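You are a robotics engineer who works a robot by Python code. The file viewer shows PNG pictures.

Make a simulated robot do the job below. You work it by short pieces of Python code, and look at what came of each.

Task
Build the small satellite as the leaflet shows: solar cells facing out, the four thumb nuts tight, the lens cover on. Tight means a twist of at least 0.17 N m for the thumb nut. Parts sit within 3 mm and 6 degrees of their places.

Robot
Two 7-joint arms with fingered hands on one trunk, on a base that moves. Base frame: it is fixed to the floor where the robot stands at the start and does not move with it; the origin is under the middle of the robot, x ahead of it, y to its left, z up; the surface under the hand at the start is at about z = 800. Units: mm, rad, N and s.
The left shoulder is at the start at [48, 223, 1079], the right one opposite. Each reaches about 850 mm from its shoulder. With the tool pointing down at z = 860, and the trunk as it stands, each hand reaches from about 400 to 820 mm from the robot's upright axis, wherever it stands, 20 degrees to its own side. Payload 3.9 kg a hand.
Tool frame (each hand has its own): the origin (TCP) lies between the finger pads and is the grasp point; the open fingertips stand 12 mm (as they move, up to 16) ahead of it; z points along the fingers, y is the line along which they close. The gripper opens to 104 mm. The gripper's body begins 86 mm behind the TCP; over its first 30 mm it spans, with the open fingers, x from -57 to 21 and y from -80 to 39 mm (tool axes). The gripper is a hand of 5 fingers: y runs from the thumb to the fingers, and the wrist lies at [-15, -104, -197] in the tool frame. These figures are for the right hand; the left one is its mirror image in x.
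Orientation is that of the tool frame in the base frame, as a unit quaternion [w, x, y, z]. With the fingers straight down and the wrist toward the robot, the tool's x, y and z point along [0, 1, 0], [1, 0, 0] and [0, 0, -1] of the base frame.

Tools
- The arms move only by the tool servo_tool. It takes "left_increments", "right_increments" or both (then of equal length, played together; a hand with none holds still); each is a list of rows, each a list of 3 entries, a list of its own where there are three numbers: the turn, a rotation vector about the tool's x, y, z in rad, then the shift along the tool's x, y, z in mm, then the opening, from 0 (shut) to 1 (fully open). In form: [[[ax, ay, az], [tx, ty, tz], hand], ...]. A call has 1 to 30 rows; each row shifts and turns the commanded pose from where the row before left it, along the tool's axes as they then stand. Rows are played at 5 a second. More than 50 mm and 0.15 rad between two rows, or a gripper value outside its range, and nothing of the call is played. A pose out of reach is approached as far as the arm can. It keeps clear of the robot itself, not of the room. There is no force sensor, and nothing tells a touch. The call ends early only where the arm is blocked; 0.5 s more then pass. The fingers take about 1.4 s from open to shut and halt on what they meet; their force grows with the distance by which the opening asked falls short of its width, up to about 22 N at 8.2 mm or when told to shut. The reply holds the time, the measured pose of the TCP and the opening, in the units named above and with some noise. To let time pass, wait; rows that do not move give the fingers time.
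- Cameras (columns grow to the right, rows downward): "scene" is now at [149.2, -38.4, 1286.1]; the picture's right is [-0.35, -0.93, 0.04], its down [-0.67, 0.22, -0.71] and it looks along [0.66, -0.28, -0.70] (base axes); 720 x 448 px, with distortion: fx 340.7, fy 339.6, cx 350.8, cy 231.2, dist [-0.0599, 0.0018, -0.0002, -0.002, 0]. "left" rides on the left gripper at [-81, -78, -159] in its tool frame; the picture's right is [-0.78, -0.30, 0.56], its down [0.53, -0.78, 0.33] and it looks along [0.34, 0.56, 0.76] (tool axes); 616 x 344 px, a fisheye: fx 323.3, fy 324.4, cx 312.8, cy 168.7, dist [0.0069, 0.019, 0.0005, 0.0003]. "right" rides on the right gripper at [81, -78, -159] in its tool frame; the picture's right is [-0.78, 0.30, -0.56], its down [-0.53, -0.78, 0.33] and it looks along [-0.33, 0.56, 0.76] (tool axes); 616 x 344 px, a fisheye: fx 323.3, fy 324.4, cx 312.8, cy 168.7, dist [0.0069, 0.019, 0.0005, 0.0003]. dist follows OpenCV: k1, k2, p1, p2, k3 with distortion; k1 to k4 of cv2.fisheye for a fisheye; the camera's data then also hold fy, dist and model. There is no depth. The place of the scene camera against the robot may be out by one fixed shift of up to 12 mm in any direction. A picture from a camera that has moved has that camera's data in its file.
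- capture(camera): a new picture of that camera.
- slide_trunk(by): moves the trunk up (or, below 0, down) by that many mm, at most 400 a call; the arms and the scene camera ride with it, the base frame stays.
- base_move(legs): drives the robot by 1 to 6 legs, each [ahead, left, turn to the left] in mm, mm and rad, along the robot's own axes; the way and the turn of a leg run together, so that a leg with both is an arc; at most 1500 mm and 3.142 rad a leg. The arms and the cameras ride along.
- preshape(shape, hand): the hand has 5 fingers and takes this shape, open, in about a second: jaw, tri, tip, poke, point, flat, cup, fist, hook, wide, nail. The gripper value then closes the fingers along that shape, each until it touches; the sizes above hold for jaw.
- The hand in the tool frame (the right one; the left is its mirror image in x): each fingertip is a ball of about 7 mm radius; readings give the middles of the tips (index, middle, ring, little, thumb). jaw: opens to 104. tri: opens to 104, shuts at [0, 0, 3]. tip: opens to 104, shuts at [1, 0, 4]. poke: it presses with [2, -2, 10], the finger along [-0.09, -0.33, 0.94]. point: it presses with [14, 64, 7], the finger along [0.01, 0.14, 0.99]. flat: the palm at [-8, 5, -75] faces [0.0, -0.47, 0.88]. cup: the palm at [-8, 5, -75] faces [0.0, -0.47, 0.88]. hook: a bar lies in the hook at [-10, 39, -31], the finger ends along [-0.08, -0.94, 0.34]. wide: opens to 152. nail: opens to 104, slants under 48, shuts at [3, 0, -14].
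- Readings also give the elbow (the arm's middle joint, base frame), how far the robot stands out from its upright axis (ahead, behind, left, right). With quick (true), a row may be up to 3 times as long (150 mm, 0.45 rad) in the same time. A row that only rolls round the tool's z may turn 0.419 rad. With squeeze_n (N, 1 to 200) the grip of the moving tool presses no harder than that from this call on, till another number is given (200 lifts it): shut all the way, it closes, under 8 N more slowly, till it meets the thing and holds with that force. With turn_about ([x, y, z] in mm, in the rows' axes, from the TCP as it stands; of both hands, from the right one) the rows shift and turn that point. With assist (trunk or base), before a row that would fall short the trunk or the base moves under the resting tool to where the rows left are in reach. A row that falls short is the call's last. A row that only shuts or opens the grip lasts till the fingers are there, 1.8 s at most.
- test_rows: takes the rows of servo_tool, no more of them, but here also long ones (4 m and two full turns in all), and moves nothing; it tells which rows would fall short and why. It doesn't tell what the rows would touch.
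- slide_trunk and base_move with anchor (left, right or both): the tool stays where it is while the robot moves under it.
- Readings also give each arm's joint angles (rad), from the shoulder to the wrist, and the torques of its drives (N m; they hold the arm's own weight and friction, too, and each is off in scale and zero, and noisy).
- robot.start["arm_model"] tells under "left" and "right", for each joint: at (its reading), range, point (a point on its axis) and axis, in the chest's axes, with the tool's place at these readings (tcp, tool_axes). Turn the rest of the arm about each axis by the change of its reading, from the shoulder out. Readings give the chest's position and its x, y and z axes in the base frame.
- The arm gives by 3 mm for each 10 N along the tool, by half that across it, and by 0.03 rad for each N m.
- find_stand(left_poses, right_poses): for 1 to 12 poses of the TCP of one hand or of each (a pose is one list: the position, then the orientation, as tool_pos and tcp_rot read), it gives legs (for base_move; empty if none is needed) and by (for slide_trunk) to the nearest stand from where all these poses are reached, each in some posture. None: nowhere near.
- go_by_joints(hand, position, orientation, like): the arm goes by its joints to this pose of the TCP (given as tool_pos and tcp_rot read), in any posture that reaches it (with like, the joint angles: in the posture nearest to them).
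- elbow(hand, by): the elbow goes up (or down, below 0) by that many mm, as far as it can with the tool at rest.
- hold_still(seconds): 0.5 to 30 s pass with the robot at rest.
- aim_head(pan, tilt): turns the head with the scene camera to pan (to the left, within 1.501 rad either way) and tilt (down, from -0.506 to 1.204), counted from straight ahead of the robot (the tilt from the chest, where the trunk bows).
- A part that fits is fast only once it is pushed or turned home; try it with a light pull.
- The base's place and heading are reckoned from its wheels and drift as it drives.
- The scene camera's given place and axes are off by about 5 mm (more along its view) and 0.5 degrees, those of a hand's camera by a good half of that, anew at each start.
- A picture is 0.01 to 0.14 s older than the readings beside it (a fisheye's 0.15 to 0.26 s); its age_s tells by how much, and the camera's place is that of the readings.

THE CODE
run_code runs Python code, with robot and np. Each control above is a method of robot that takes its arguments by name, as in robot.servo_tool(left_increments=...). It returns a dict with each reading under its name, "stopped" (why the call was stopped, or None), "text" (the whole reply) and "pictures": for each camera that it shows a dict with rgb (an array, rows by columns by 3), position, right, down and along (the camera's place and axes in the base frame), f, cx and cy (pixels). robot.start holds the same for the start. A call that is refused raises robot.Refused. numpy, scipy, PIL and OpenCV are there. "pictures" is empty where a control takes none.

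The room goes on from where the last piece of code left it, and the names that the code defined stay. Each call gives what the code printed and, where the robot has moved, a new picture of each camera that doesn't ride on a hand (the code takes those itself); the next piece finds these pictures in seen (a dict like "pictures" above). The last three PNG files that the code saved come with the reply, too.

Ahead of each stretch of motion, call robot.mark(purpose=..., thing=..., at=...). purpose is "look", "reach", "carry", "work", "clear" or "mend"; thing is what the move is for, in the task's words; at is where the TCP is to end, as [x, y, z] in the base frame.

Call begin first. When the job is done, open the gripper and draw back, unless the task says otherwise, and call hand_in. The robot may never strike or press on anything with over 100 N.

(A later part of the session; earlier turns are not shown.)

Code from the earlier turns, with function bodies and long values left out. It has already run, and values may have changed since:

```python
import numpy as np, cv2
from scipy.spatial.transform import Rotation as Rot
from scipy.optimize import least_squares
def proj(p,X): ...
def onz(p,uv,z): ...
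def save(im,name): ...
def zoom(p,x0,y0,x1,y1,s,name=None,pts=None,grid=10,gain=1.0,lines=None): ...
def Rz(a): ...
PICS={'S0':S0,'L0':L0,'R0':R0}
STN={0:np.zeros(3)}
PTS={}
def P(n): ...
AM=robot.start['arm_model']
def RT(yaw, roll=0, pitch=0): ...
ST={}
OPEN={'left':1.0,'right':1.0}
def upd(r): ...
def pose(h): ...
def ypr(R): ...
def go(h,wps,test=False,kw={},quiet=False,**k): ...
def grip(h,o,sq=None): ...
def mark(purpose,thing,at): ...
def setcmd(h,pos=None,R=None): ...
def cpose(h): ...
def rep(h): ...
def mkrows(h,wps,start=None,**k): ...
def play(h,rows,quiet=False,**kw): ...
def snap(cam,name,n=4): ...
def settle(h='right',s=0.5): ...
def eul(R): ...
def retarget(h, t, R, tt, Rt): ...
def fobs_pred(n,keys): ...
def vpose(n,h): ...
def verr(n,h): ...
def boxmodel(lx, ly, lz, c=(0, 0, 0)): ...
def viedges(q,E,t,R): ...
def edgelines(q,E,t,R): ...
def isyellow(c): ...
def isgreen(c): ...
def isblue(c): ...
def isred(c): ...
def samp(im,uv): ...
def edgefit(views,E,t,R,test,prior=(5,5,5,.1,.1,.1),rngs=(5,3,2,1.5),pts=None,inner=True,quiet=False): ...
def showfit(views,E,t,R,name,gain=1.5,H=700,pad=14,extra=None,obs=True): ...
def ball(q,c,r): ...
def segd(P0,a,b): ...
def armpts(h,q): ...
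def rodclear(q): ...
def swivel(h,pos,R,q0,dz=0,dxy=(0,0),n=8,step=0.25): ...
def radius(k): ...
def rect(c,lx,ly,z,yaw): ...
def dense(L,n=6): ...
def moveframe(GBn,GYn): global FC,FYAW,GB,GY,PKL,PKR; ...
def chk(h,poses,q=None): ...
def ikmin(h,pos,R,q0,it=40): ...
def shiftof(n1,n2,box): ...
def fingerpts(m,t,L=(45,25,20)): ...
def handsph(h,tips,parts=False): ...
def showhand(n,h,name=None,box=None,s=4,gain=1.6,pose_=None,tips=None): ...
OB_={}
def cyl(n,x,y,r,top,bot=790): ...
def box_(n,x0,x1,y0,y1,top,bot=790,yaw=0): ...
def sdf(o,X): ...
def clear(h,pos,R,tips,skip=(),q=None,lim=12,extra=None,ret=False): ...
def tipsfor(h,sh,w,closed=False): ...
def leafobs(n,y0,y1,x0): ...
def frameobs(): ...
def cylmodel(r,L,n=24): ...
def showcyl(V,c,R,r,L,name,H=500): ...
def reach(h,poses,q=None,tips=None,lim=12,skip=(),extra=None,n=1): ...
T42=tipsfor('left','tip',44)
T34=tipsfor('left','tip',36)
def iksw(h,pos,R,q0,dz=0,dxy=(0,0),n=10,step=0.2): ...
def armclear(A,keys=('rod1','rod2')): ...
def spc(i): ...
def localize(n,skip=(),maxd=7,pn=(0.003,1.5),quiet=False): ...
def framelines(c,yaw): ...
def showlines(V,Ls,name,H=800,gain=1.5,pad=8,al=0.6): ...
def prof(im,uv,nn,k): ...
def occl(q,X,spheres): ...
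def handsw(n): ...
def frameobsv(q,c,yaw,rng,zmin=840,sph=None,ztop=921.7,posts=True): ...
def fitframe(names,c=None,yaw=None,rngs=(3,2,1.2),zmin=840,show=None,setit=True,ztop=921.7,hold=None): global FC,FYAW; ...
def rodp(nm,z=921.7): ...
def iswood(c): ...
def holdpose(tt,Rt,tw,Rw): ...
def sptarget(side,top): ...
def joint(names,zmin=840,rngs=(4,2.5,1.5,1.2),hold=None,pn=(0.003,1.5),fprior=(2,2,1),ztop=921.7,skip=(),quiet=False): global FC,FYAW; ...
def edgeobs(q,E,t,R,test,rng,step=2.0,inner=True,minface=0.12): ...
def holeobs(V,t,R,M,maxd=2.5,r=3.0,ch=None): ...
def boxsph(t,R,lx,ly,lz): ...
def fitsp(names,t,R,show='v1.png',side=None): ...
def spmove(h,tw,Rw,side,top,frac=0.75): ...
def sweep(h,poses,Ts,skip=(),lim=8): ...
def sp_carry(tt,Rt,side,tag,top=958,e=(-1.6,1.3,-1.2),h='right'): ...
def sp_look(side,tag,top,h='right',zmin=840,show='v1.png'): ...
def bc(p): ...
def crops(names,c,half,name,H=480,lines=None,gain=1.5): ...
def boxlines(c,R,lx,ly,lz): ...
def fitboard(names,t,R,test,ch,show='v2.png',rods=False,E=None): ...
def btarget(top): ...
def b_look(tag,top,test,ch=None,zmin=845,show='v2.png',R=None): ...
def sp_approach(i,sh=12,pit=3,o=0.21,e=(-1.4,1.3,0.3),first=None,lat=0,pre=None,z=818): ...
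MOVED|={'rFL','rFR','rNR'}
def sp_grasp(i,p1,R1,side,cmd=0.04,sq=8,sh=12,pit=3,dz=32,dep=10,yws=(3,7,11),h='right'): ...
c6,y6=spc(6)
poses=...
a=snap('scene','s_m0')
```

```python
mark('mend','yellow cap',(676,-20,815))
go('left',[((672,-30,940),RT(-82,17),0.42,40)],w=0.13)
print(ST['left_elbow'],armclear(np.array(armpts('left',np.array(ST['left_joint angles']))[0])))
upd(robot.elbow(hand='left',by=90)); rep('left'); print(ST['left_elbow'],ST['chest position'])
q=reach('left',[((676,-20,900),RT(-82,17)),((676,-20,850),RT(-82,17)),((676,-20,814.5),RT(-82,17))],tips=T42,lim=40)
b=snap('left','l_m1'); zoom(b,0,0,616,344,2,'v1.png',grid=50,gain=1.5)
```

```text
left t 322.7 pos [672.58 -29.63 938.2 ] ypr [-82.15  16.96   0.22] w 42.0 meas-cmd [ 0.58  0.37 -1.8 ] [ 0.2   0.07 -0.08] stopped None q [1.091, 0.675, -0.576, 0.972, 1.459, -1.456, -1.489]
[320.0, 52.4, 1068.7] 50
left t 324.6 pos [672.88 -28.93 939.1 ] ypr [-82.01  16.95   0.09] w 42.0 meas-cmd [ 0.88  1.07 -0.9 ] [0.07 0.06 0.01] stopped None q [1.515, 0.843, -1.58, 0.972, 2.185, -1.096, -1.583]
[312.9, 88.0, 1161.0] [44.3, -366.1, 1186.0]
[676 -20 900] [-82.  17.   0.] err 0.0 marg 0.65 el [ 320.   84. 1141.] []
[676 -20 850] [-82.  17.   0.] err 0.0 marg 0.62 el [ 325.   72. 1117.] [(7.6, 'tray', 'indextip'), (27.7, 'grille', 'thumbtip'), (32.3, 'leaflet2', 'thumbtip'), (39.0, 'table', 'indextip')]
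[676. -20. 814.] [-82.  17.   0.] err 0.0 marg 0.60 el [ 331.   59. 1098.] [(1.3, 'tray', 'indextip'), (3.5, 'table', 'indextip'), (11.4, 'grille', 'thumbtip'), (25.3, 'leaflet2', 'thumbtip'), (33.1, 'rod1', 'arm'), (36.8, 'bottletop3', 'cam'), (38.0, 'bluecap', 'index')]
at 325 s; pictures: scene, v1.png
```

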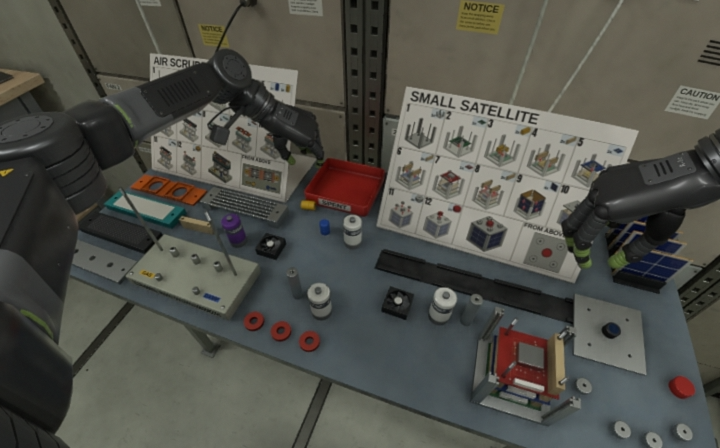

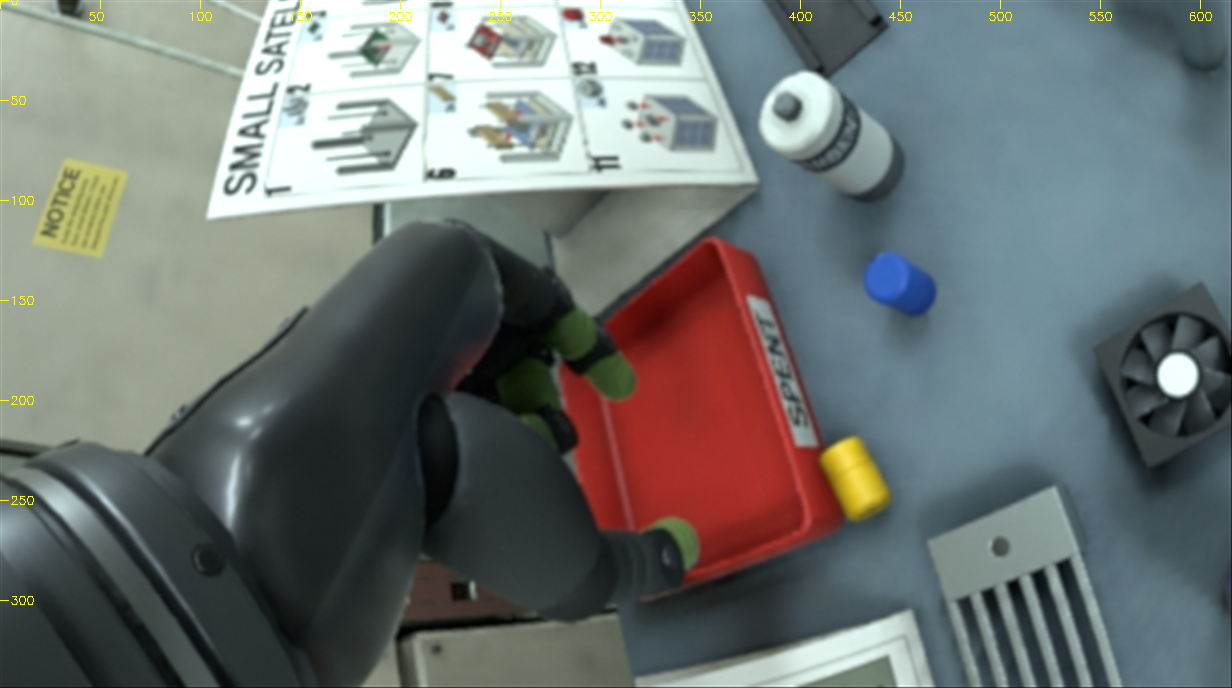

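```python
go('left',[((673,-21,850),RT(-82,17),0.42,25)]); settle('left')
print(ST['left_elbow'],armclear(np.array(armpts('left',np.array(ST['left_joint angles']))[0])),ST['left_fingertips'])
b=snap('left','l_m2'); a=snap('scene','s_m2'); localize('s_m2'); localize('l_m2')
def cylfit(V,c,R,r,L,test=isyellow,prior=(4,4,0.3,0.002,0.002,0.1),rngs=(6,3,2)):
    # axis = x of R; silhouette points against the colour test
    c0=np.array(c,float); R0=R; x=np.zeros(6); prior=np.array(prior)
    def cur(x): return c0+x[:3],Rot.from_rotvec(x[3:]).as_matrix()@R0
    M=np.concatenate(cylmodel(r,L,60))
    for rng in rngs:
        c,R=cur(x); OBs=[]
        for q in V:
            uv=proj(q,M@R.T+c); hull=cv2.convexHull(uv.astype(np.float32),returnPoints=False)[:,0]; im=q['rgb'].astype(np.float32); cen=uv.mean(0); O=[]
            for a_,b_ in zip(hull,np.roll(hull,-1)):
                n_=max(1,int(np.linalg.norm(uv[b_]-uv[a_])/1.5)); d=uv[b_]-uv[a_]; nn=np.array([-d[1],d[0]])/(np.linalg.norm(d)+1e-9); nn*=np.sign(nn@(uv[a_]-cen))
                for s_ in (np.arange(n_)+0.5)/n_:
                    m=M[a_]+s_*(M[b_]-M[a_]); u=proj(q,m@R.T+c); k=np.arange(-rng-2.5,rng+2.51,0.25); C=samp(im,(u+k[:,None]*nn)[None])[0]
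                    g=np.linalg.norm(C[4:]-C[:-4],axis=1); t_=test(C); ok=np.r_[np.zeros(5,bool),t_[:-5]][2:-2]&~np.r_[t_[7:],np.zeros(7,bool)][2:-2]&(np.abs(k[2:-2])<=rng)
                    j=np.where(ok,g,0).argmax()
                    if ok[j] and g[j]>6: O.append((m,u+k[2:-2][j]*nn,nn))
            if O: OBs.append((q,*[np.array(z) for z in zip(*O)]))
        def f(x):
            c,R=cur(x); return np.concatenate([((proj(q,Mm@R.T+c)-U)*N).sum(1)/0.4 for q,Mm,U,N in OBs]+[x/prior*3])
        s_=least_squares(f,x,loss='soft_l1' if rng>2.5 else 'cauchy',f_scale=1.5,x_scale=[1,1,1,.01,.01,.01]); x=s_.x
    c,R=cur(x); print('cyl',c,'axis',R[:,0],'n',[len(o[1]) for o in OBs],'med %.2f'%(np.median(np.abs(s_.fun))*0.4)); return c,R
def iscap(c): return (c[...,0]>1.8*c[...,2]+4)&(c[...,1]>0.6*c[...,0])&(c[...,0]>0.98*c[...,1])
V=[P('l_m2'),P('s_m2')]
cc,Rc_=cylfit(V,(676,-20,811),Rz(96),11,30,iscap)
showcyl(V,cc,Rc_,11,30,'v2.png'); zoom(b,200,100,500,344,4,'v1.png',gain=1.5)
eL=verr('l_m2','left')
```

```text
left t 326.0 pos [673.48 -21.73 849.3 ] ypr [-82.13  16.95   0.1 ] w 42.0 meas-cmd [ 0.48 -0.73 -0.7 ] [ 0.09  0.06 -0.1 ] stopped None q [1.339, 0.775, -1.548, 0.82, 2.238, -1.023, -1.765]
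left t 326.5 pos [673.48 -21.83 849.8 ] ypr [-82.13  16.95   0.1 ] w 42.0 meas-cmd [ 0.48 -0.83 -0.2 ] [ 0.09  0.06 -0.1 ] stopped None q [1.339, 0.775, -1.548, 0.822, 2.238, -1.023, -1.763]
[323.4, 71.2, 1117.3] 56 [[-0.3, 28.8, 4.4], [9.6, -4.5, -46.3], [24.7, -7.5, -55.7], [36.0, -8.8, -62.2], [0.1, -30.7, 2.4]]
s_m2 loc 12 med 0.09 [-0.34 -0.72 -0.43  0.17 -0.05 -0.46] bad set()
l_m2 loc 1 med 0.02 [-0.7  -0.4   0.12  0.68 -1.44  0.22] bad set()
cyl [670.43 -21.98 813.05] axis [-0.21  0.98  0.  ] n [112, 76] med 0.60
vision [671.65 -23.2  849.53] [-81.98  16.89   0.01] vis-cmd [-1.35 -2.2  -0.47] [-0.01  0.11  0.03]
at 327 s; pictures: scene, v2.png, v1.png
```

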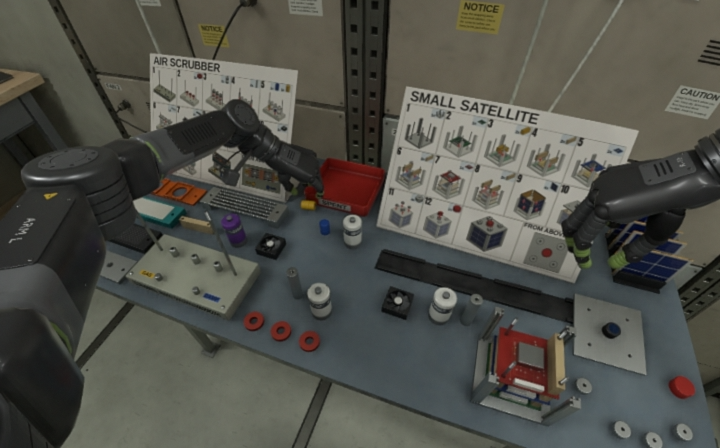

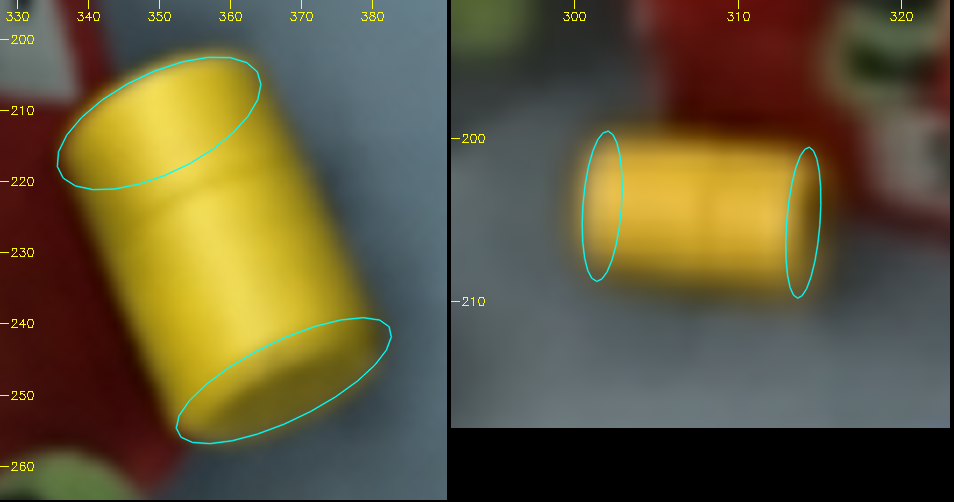

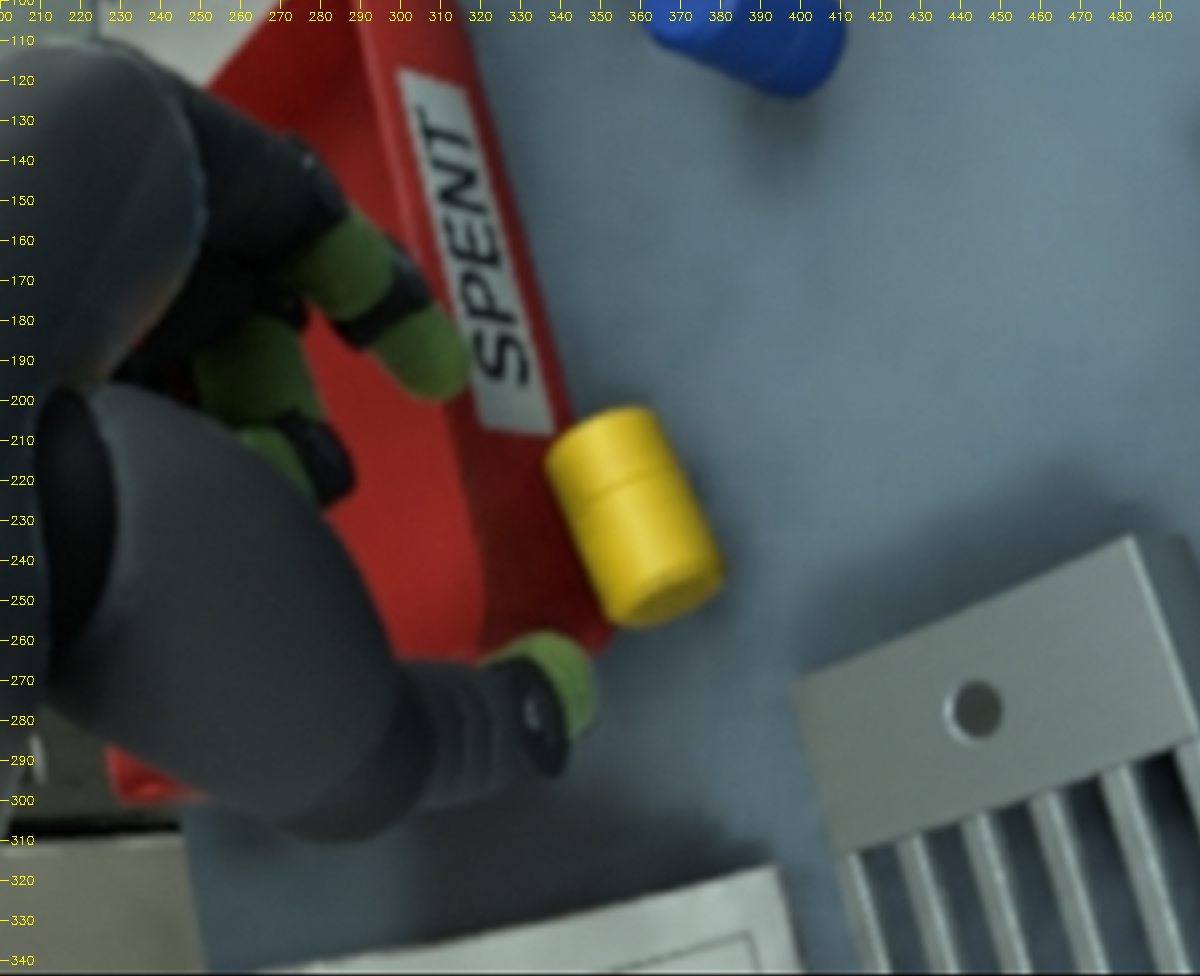

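```python
q=P('l_m2'); print('tray foot',onz(q,np.array([[318,100.],[342,200]]),800),'rim',onz(q,np.array([[290,100.],[305,175]]),833))
tg=np.array([669.2,-22.0,815.8])-eL
go('left',[(tg+[0,0,18],RT(-79,17),0.41,12),(tg,None,0.41,8)],blend=4)
print(armclear(np.array(armpts('left',np.array(ST['left_joint angles']))[0])))
b0=snap('left','l_m3')
grip('left',0.15,4)
b1=snap('left','l_m4')
save(np.hstack([zoom(b0,250,140,410,320,4.5,gain=2),zoom(b1,250,140,410,320,4.5,gain=2)]),'v1.png')
```

```text
tray foot [[ 684.23 -155.04  800.  ]
 [ 688.91  -54.87  800.  ]] rim [[ 686.67 -144.15  833.  ]
 [ 688.95  -71.72  833.  ]]
left t 328.4 pos [670.78 -20.23 816.  ] ypr [-78.98  16.86  -0.01] w 42.0 meas-cmd [ 0.22 -0.43 -0.27] [-0.04  0.13  0.02] stopped None q [1.265, 0.759, -1.524, 0.801, 2.234, -0.951, -1.766]
33
left t 329.5 pos [670.28 -20.33 816.2 ] ypr [-78.98  16.86  -0.01] w 25.8 meas-cmd [-0.28 -0.53 -0.07] [-0.04  0.13  0.02] stopped None q [1.265, 0.763, -1.524, 0.805, 2.232, -0.949, -1.765]
[[-0.4, 18.5, 3.4], [9.3, -4.3, -53.2], [25.6, -6.7, -60.0], [36.0, -7.9, -65.9], [0.6, -19.4, 2.9]]
at 329 s; pictures: scene, v1.png
```

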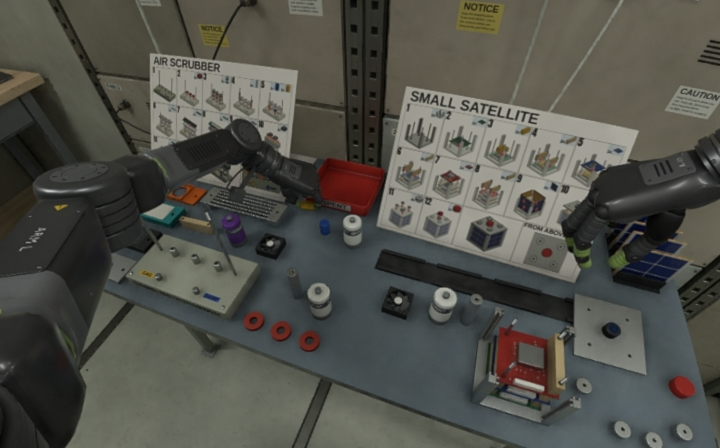

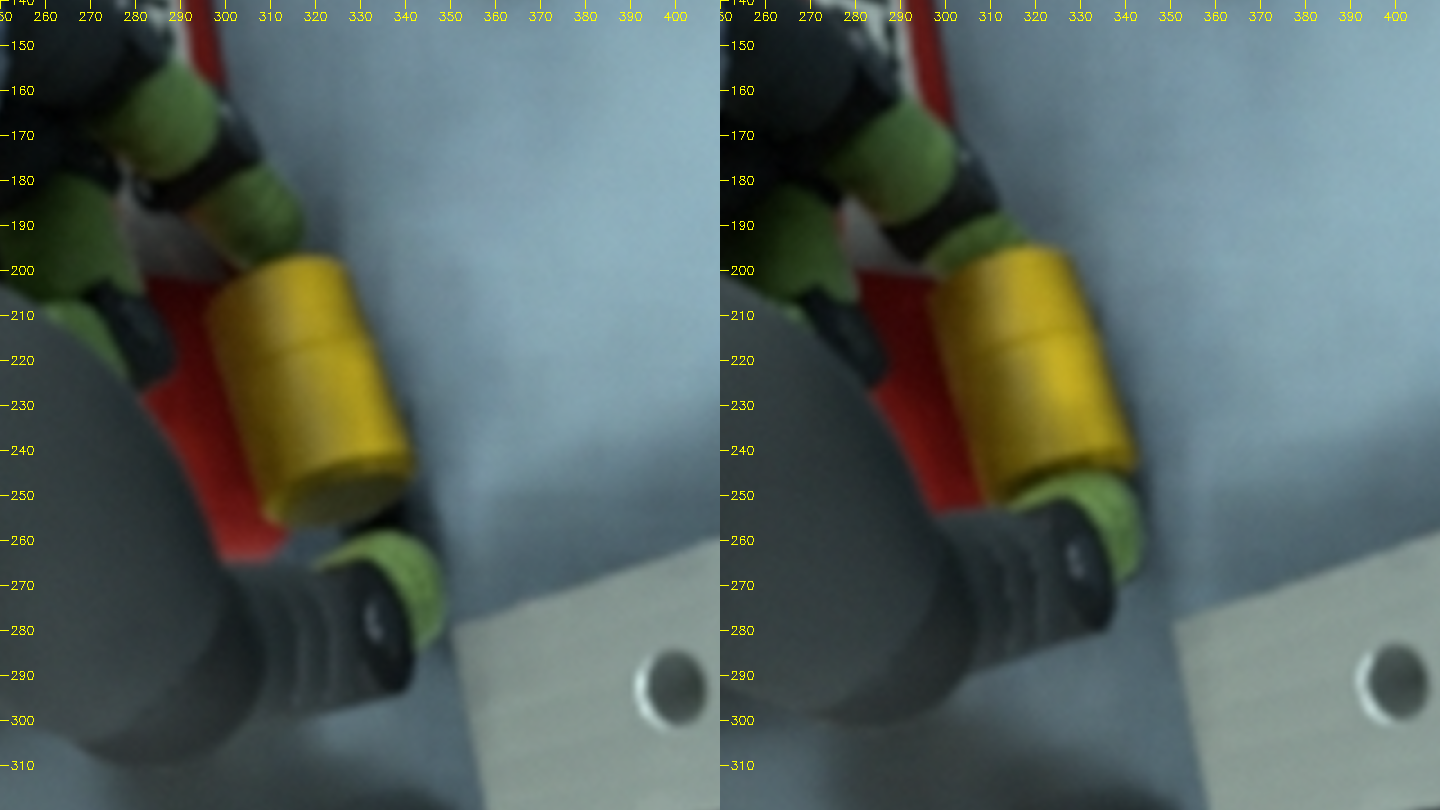

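```python
def pathcheck(h,wps,tips=None,extra=None,skip=('table',),lim=20,**k):
    rows=mkrows(h,wps,**k); p,R=cpose(h); q=np.array(ST[h+'_joint angles']); rg=np.array(AM[h]['range']); d={}; mm=9; ee=0
    T=tips or handsph(h,ST[h+'_fingertips'])
    for a,t,o in rows:
        p=p+R@np.array(t); R=R@Rot.from_rotvec(a).as_matrix(); q,e,el=ikmin(h,p,R,q,it=15); mm=min(mm,np.minimum(q-rg[:,0],rg[:,1]-q).min()); ee=max(ee,e)
        for v,k_,n in clear(h,p,R,T,skip=skip,q=q,lim=lim,extra=extra): d[k_]=min(d.get(k_,(99,'')),(v,n,np.round(p).tolist()))
    print(len(rows),'rows; margin %.2f err %.1f'%(mm,ee),'end elbow',np.round(el),'q',q,d); return d
pc,Rc=cpose('left'); MID=np.array([395,-335.])
wps=[(pc+[-6,0,30],None,None,10),((640,-45,935),RT(-82,14),None,30),((420,-300,925),RT(-98,10),None,40),(np.r_[MID,850],RT(-100,10),None,30),(np.r_[MID,816.2],RT(-100,10),None,10)]
d=pathcheck('left',wps,extra=np.array([[0,0,4,16.]]),blend=30)
go('left',wps,test=True,blend=30)
```

```text
23 rows; margin 0.39 err 0.0 end elbow [ 341.   53. 1116.] q [ 1.38  0.69 -1.9   2.04  1.27 -0.59 -0.41] {'tray': (1.9, 'held', [670.0, -20.0, 819.0]), 'grille': (10.7, 'thumbtip', [670.0, -20.0, 819.0])}
23 every row is in reach
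left fingertips at the last pose, as now bent (base frame): [[394.0, -354.0, 812.0], [397.0, -331.0, 870.0], [411.0, -330.0, 880.0], [421.0, -331.0, 887.0], [400.0, -315.0, 813.0]]
at 329 s; pictures: scene
```

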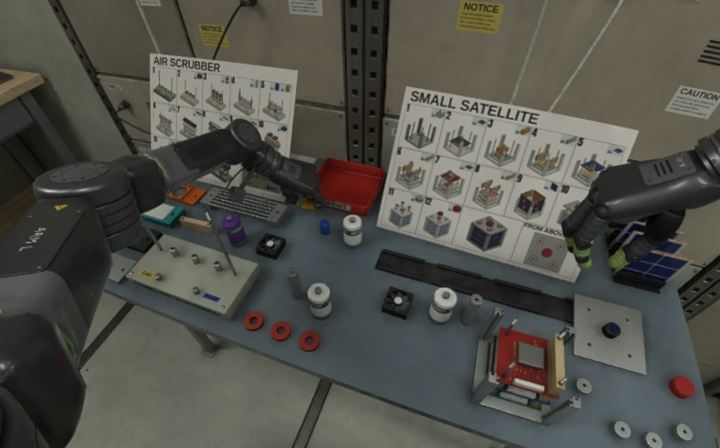

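```python
MID=np.array([400,-335.])
mark('mend','yellow cap',np.r_[MID,816])
go('left',[(pc+[-3,0,16],None,None,8)]); 
b0=snap('left','l_m5'); print(ST['left_grip_width'])
assert ST['left_grip_width']>20
wps=[(pc+[-8,0,40],None,None,15),((640,-45,935),RT(-82,14),None,30),((425,-300,925),RT(-98,10),None,40),(np.r_[MID,850],RT(-100,10),None,30),(np.r_[MID,815.8],RT(-100,10),None,9)]
go('left',wps,blend=30); settle('left')
b1=snap('left','l_m6'); print(ST['left_fingertips'],ST['left_elbow'])
save(np.hstack([zoom(b0,250,140,410,320,4.5,gain=2),zoom(b1,250,140,410,320,4.5,gain=2)]),'v1.png')
```

```text
left t 330.6 pos [666.08 -21.23 832.1 ] ypr [-78.97  16.99  -0.02] w 25.8 meas-cmd [-1.48 -1.43 -0.17] [-0.02  0.    0.03] stopped None q [1.293, 0.799, -1.527, 0.874, 2.208, -0.949, -1.714]
25.8
left t 335.8 pos [ 401.59 -337.74  816.6 ] ypr [-99.63  10.05  -0.42] w 25.8 meas-cmd [ 1.59 -2.74  0.8 ] [-0.42  0.02  0.3 ] stopped None q [1.405, 0.681, -1.923, 2.016, 1.306, -0.548, -0.438]
left t 336.3 pos [ 401.59 -337.64  816.6 ] ypr [-99.52  10.05  -0.43] w 25.8 meas-cmd [ 1.59 -2.64  0.8 ] [-0.43  0.02  0.41] stopped None q [1.405, 0.681, -1.923, 2.016, 1.306, -0.548, -0.438]
[[-0.8, 19.4, 4.0], [8.2, -3.6, -54.2], [26.0, -5.9, -62.4], [36.3, -7.4, -68.4], [0.6, -19.4, 2.9]] [340.8, 48.7, 1122.3]
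at 336 s; pictures: scene, v1.png
```

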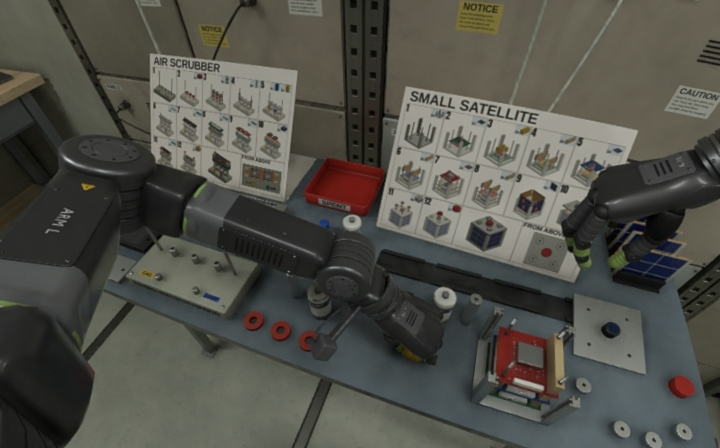

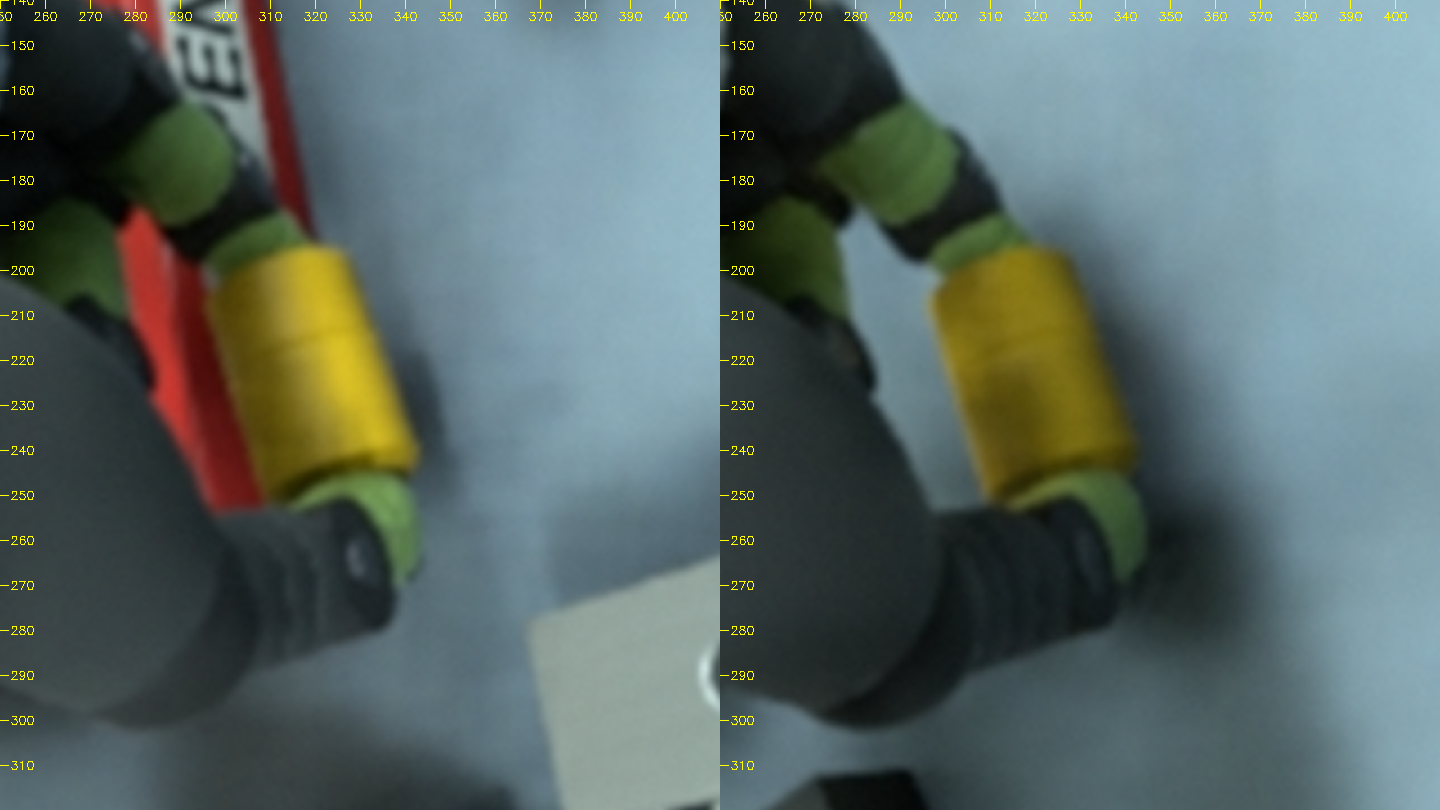

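```python
play('left',[[[0,0,0],[0,0,0.6],0.15],[[0,0,0],[0,0,0],0.24],[[0,0,0],[0,0,0],0.29],[[0,0,0],[0,0,0],0.35],[[0,0,0],[0,0,0],0.42]])
b1=snap('left','l_m7'); a=snap('scene','s_m7'); print(ST['left_fingertips'])
save(np.hstack([zoom(PICS['l_m6'],250,140,410,320,4.5,gain=2),zoom(b1,250,140,410,320,4.5,gain=2)]),'v1.png')
localize('s_m7')
cc,Rc_=cylfit([P('l_m7')],np.r_[MID,811],Rz(80),10.7,30,iscap,prior=(4,4,0.05,0.002,0.002,0.1))
print(pose('left')[0],vpose('l_m7','left')[0])
```

```text
left t 338.2 pos [ 402.19 -336.74  815.9 ] ypr [-99.52  10.05  -0.43] w 43.6 meas-cmd [ 2.09 -1.72  0.69] [-0.43  0.02  0.41] stopped None q [1.403, 0.682, -1.925, 2.012, 1.307, -0.546, -0.445]
[[0.2, 27.7, 4.3], [9.0, -4.2, -48.3], [25.5, -6.3, -56.3], [35.9, -8.5, -63.1], [0.5, -30.3, 4.0]]
s_m7 loc 9 med 0.07 [ 0.25 -0.97 -0.24 -0.16 -0.24 -0.16] bad set()
cyl [ 402.82 -339.33  811.  ] axis [0.26 0.97 0.  ] n [100] med 0.37
[ 402.19 -336.74  815.9 ] [ 400.28 -336.58  815.55]
at 338 s; pictures: scene, v1.png
```

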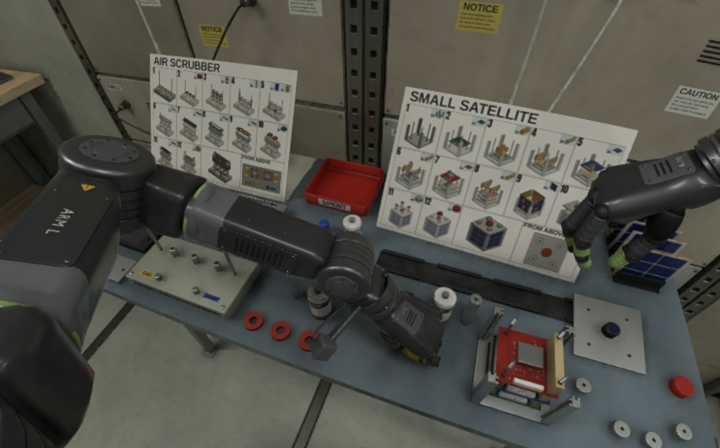

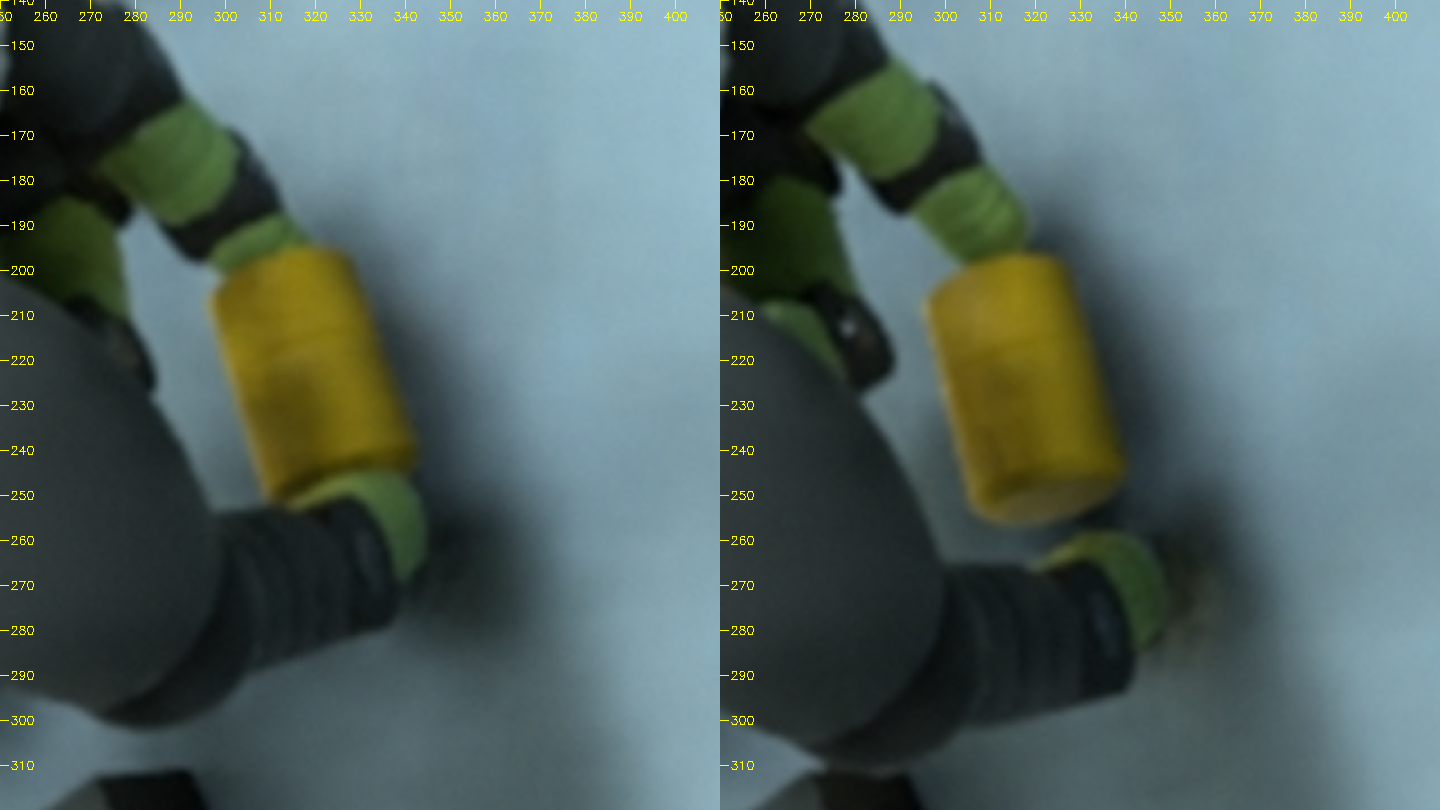

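```python
ax=Rc_[:,0]; R2=RT(-15,-38); p2=cc+ax*4+[0,0,3.2]-np.array([0,-1.2,0.3])
pc,Rc=cpose('left')
wps=[(pc+[0,0,26],None,0.42,12),(p2+[0,0,34],RT(-50,-10),0.40,30),(p2+[0,0,26],R2,0.36,30)]
d=pathcheck('left',wps,tips=T42,skip=(),lim=14,blend=8,w=0.14)
S_,N_=T34; X=S_[:,:3]@R2.T+p2; print({n:round(float((X[N_==n,2]-S_[N_==n,3]).min()-800),1) for n in set(N_)})
go('left',wps,test=True,blend=8,w=0.14)
print(clear('left',p2,R2,T34,lim=20))
```

```text
17 rows; margin 0.32 err 0.0 end elbow [ 233.  105. 1025.] q [ 0.79  0.91 -1.38  2.2   0.49 -0.66  1.45] {'table': (7.8, 'indextip', [400.0, -335.0, 819.0]), 'bottle2': (12.8, 'index', [404.0, -334.0, 844.0])}
{np.str_('ringtip'): 21.8, np.str_('little'): 12.9, np.str_('littletip'): 20.6, np.str_('middle'): 24.1, np.str_('ring'): 16.1, np.str_('wrist'): 96.4, np.str_('palm'): 44.0, np.str_('cam'): 168.3, np.str_('indextip'): 4.1, np.str_('thumbtip'): 4.8, np.str_('index'): 17.3, np.str_('middletip'): 25.2, np.str_('thumb'): 19.6}
17 every row is in reach
left fingertips at the last pose, as now bent (base frame): [[433.0, -344.0, 837.0], [411.0, -298.0, 872.0], [413.0, -280.0, 868.0], [414.0, -267.0, 867.0], [376.0, -328.0, 837.0]]
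[(4.1, 'table', 'indextip'), (14.0, 'fan1', 'little')]
at 338 s; pictures: scene
```

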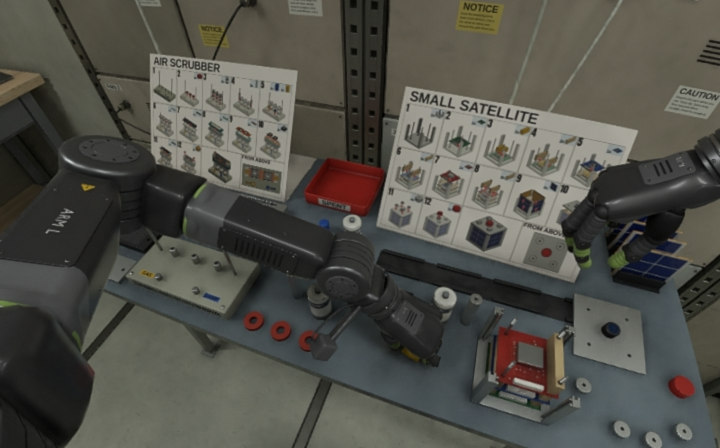

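```python
R2=RT(-15,-42); p2=cc+ax*4.2+[0,0,3.0]-np.array([0,-1.2,0.3]); print(clear('left',p2,R2,T34,lim=20))
wps=[(pc+[0,0,26],None,0.42,12),(p2+[0,0,34],RT(-50,-10),0.40,30),(p2+[0,0,24],R2,0.35,30)]
go('left',wps,blend=8,w=0.14); settle('left'); print(ST['left_elbow'],ST['left_fingertips'])
b1=snap('left','l_m8'); a=snap('scene','s_m8'); localize('s_m8'); localize('l_m8'); eL=verr('l_m8','left')
cc2,Rc2=cylfit([P('l_m8')],cc,Rc_,10.7,30,iscap,prior=(4,4,0.05,0.002,0.002,0.1))
zoom(b1,0,0,616,344,2,'v1.png',gain=1.6,lines=[proj(P('l_m8'),m@Rc2.T+cc2) for m in cylmodel(10.7,30)])
```

```text
[(4.1, 'table', 'indextip'), (11.9, 'fan1', 'little')]
left t 342.9 pos [ 404.99 -335.74  839.  ] ypr [-14.87 -41.97   0.04] w 36.7 meas-cmd [ 1.08 -1.66  1.3 ] [0.04 0.02 0.11] stopped None q [0.742, 0.925, -1.356, 2.154, 0.515, -0.546, 1.436]
left t 343.4 pos [ 404.89 -335.84  839.  ] ypr [-15.04 -42.21  -0.14] w 36.7 meas-cmd [ 0.98 -1.76  1.3 ] [-0.23 -0.05  0.06] stopped None q [0.742, 0.925, -1.356, 2.154, 0.515, -0.546, 1.436]
[223.6, 104.2, 1023.9] [[0.1, 25.2, 4.1], [8.4, -3.7, -46.8], [25.0, -7.3, -55.0], [36.2, -8.8, -62.3], [-0.4, -25.7, 2.6]]
s_m8 loc 11 med 0.11 [-0.11 -0.66 -0.57  0.24  0.   -0.3 ] bad set()
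l_m8 loc 2 med 0.26 [ 0.24  0.15 -1.01  0.4   1.08  0.13] bad set()
vision [ 403.53 -335.22  838.54] [-15.07 -42.12  -0.06] vis-cmd [-0.38 -1.15  0.84] [-0.13 -0.02 -0.02]
cyl [ 402.71 -339.94  811.  ] axis [ 0.25  0.97 -0.  ] n [116] med 0.33
at 343 s; pictures: scene, v1.png
```

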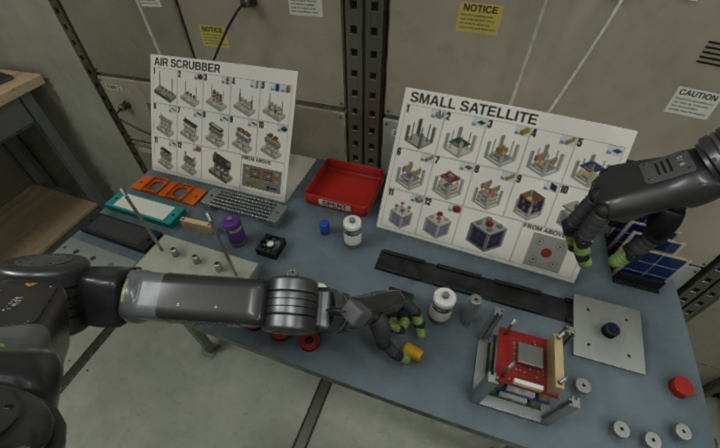

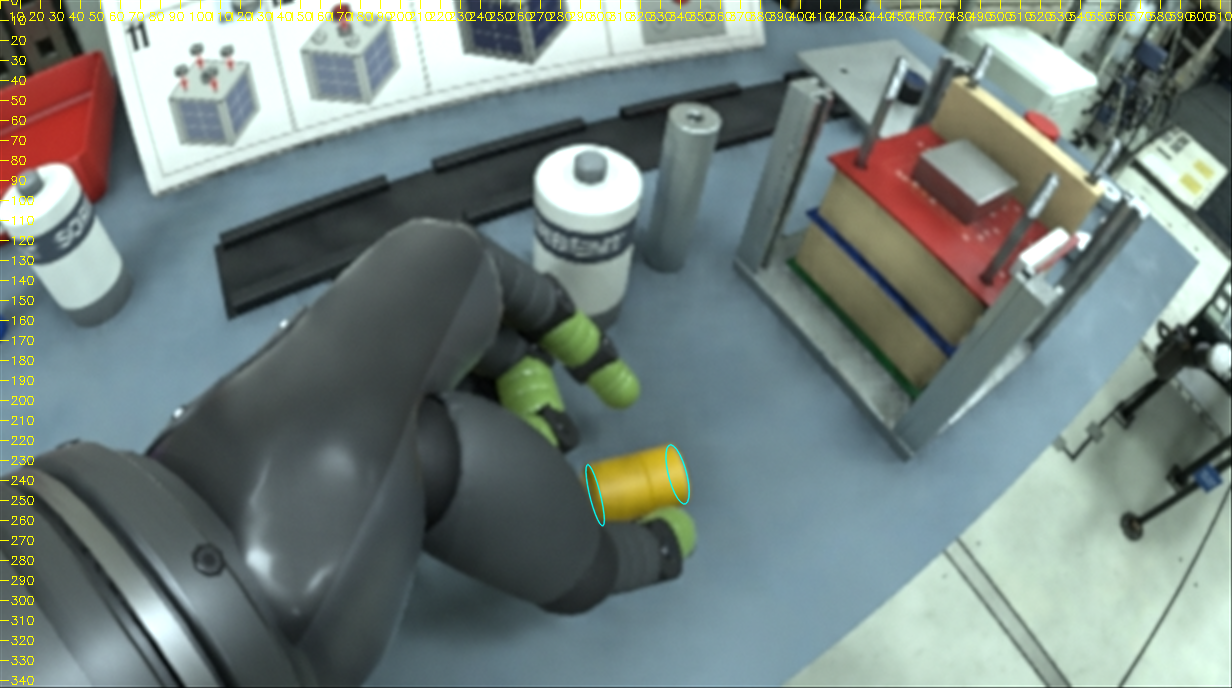

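```python
import time
s=open('lib.py').read()
import inspect, types
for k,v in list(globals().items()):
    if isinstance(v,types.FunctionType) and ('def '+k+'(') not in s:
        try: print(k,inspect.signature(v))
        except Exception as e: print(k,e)
print(cc2, eL, ypr(R2), cpose('left')[0], OPEN)
for k,v in OB_.items(): print(k,v)
```

```text
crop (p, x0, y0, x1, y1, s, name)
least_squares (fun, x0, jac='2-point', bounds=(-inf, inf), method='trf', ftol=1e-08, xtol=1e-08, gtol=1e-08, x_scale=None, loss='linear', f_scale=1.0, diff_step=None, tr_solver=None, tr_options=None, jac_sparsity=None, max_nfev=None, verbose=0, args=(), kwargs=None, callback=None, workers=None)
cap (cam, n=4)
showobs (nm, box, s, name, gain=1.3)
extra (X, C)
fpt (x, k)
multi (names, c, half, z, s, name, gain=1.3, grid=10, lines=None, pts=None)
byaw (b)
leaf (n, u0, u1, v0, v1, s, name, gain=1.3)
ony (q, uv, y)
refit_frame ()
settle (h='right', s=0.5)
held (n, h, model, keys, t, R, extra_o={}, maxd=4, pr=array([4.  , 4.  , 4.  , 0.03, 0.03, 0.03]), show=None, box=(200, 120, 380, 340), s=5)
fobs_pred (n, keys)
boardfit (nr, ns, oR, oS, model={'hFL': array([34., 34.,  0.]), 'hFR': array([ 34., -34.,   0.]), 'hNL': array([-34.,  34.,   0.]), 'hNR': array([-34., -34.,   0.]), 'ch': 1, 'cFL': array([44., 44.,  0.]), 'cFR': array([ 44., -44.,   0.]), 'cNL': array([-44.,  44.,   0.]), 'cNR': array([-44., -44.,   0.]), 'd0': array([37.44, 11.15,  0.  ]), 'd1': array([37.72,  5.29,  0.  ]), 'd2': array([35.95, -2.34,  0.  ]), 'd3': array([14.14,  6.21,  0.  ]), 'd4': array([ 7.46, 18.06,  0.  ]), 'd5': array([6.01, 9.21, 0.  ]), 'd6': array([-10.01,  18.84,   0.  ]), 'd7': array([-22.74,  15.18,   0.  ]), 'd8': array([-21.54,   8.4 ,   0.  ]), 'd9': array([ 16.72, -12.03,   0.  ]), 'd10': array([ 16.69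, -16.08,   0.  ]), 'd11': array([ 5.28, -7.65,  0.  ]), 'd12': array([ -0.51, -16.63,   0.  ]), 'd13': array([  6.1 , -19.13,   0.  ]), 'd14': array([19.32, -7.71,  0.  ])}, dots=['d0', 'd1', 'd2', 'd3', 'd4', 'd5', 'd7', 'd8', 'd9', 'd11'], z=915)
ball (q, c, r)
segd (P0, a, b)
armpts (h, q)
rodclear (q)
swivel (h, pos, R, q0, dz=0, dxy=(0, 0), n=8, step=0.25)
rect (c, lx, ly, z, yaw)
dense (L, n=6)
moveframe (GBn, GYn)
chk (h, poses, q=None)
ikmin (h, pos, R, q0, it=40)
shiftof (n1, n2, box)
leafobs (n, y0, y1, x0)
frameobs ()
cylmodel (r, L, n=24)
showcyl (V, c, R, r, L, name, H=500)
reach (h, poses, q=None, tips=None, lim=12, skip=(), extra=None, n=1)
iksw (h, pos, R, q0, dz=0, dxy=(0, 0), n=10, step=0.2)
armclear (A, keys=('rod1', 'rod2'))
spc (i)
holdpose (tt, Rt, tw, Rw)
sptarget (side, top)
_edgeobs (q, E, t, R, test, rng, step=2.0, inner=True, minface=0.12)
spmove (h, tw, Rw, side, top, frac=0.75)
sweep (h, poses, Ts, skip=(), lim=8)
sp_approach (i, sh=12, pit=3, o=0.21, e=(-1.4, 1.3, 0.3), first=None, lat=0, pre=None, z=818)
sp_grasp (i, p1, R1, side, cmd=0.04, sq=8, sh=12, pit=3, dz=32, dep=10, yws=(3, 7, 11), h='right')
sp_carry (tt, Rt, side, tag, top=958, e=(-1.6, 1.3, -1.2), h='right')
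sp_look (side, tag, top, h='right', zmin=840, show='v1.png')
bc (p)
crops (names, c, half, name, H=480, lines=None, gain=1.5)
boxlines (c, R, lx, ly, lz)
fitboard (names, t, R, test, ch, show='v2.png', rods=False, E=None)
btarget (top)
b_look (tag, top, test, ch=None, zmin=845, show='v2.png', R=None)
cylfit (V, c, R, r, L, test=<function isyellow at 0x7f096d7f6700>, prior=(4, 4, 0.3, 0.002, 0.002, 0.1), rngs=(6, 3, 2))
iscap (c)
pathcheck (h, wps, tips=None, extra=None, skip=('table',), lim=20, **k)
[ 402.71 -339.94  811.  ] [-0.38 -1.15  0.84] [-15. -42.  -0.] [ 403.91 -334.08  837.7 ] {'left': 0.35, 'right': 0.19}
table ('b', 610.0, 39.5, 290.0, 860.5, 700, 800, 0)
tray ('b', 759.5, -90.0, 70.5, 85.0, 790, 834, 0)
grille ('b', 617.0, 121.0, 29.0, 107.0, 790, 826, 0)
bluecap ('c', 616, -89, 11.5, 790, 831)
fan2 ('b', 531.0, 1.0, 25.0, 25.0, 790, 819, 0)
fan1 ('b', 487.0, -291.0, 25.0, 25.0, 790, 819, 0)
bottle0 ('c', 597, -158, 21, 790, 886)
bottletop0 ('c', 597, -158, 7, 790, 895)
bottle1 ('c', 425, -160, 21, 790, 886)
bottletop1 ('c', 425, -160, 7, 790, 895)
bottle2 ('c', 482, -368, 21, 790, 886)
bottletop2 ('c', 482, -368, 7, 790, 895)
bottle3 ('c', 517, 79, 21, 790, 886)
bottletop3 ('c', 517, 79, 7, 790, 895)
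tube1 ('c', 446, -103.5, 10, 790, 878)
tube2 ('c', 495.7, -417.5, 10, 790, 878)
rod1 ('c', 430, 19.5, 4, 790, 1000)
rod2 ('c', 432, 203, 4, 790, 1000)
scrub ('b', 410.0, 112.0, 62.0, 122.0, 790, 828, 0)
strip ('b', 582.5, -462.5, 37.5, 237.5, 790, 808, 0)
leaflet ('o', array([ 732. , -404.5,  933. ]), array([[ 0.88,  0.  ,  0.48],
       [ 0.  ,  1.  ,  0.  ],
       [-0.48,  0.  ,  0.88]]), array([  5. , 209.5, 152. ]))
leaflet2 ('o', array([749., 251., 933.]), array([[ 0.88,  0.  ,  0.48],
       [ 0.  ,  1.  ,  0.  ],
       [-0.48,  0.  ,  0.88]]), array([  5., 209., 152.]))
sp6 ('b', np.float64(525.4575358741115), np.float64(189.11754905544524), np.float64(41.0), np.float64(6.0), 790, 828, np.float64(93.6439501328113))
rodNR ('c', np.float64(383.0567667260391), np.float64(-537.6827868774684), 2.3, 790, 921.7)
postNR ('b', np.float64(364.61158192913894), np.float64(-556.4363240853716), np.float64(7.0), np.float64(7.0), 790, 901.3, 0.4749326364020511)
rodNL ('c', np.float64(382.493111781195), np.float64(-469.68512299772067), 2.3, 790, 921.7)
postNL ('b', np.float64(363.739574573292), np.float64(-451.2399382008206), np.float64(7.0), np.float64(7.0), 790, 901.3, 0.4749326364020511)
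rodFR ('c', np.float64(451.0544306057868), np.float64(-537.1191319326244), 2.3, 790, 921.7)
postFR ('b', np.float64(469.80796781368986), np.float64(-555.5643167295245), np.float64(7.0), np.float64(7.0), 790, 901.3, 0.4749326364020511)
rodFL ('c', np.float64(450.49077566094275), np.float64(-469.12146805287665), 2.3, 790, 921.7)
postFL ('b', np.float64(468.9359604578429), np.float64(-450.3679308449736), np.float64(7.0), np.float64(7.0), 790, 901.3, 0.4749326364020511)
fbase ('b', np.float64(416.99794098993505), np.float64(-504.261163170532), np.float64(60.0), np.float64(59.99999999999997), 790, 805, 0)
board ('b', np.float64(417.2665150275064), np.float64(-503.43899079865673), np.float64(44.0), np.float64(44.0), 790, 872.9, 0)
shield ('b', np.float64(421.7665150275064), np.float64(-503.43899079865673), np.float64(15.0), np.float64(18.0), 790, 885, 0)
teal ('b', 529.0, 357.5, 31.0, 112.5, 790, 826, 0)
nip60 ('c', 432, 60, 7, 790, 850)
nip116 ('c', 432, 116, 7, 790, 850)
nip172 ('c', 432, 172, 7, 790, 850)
at 343 s; pictures: none, as the robot has not moved
```

```python
snap('left','Lc3'); snap('scene','Sc3')
save(cv2.resize(PICS['Lc3']['rgb'],None,fx=2,fy=2,interpolation=cv2.INTER_CUBIC).astype(float)*1.3,'v1.png')
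save(cv2.resize(PICS['Sc3']['rgb'],None,fx=2,fy=2,interpolation=cv2.INTER_CUBIC).astype(float)*1.2,'v2.png')
print(ST['left_fingertips'], ST['left_grip_width'])
print([k for k in PICS][-12:])
```

```text
[[0.1, 25.2, 4.1], [8.4, -3.7, -46.8], [25.0, -7.3, -55.0], [36.2, -8.8, -62.3], [-0.4, -25.7, 2.6]] 36.7
['l_m2', 's_m2', 'l_m3', 'l_m4', 'l_m5', 'l_m6', 'l_m7', 's_m7', 'l_m8', 's_m8', 'Lc3', 'Sc3']
at 343 s; pictures: v1.png, v2.png
```

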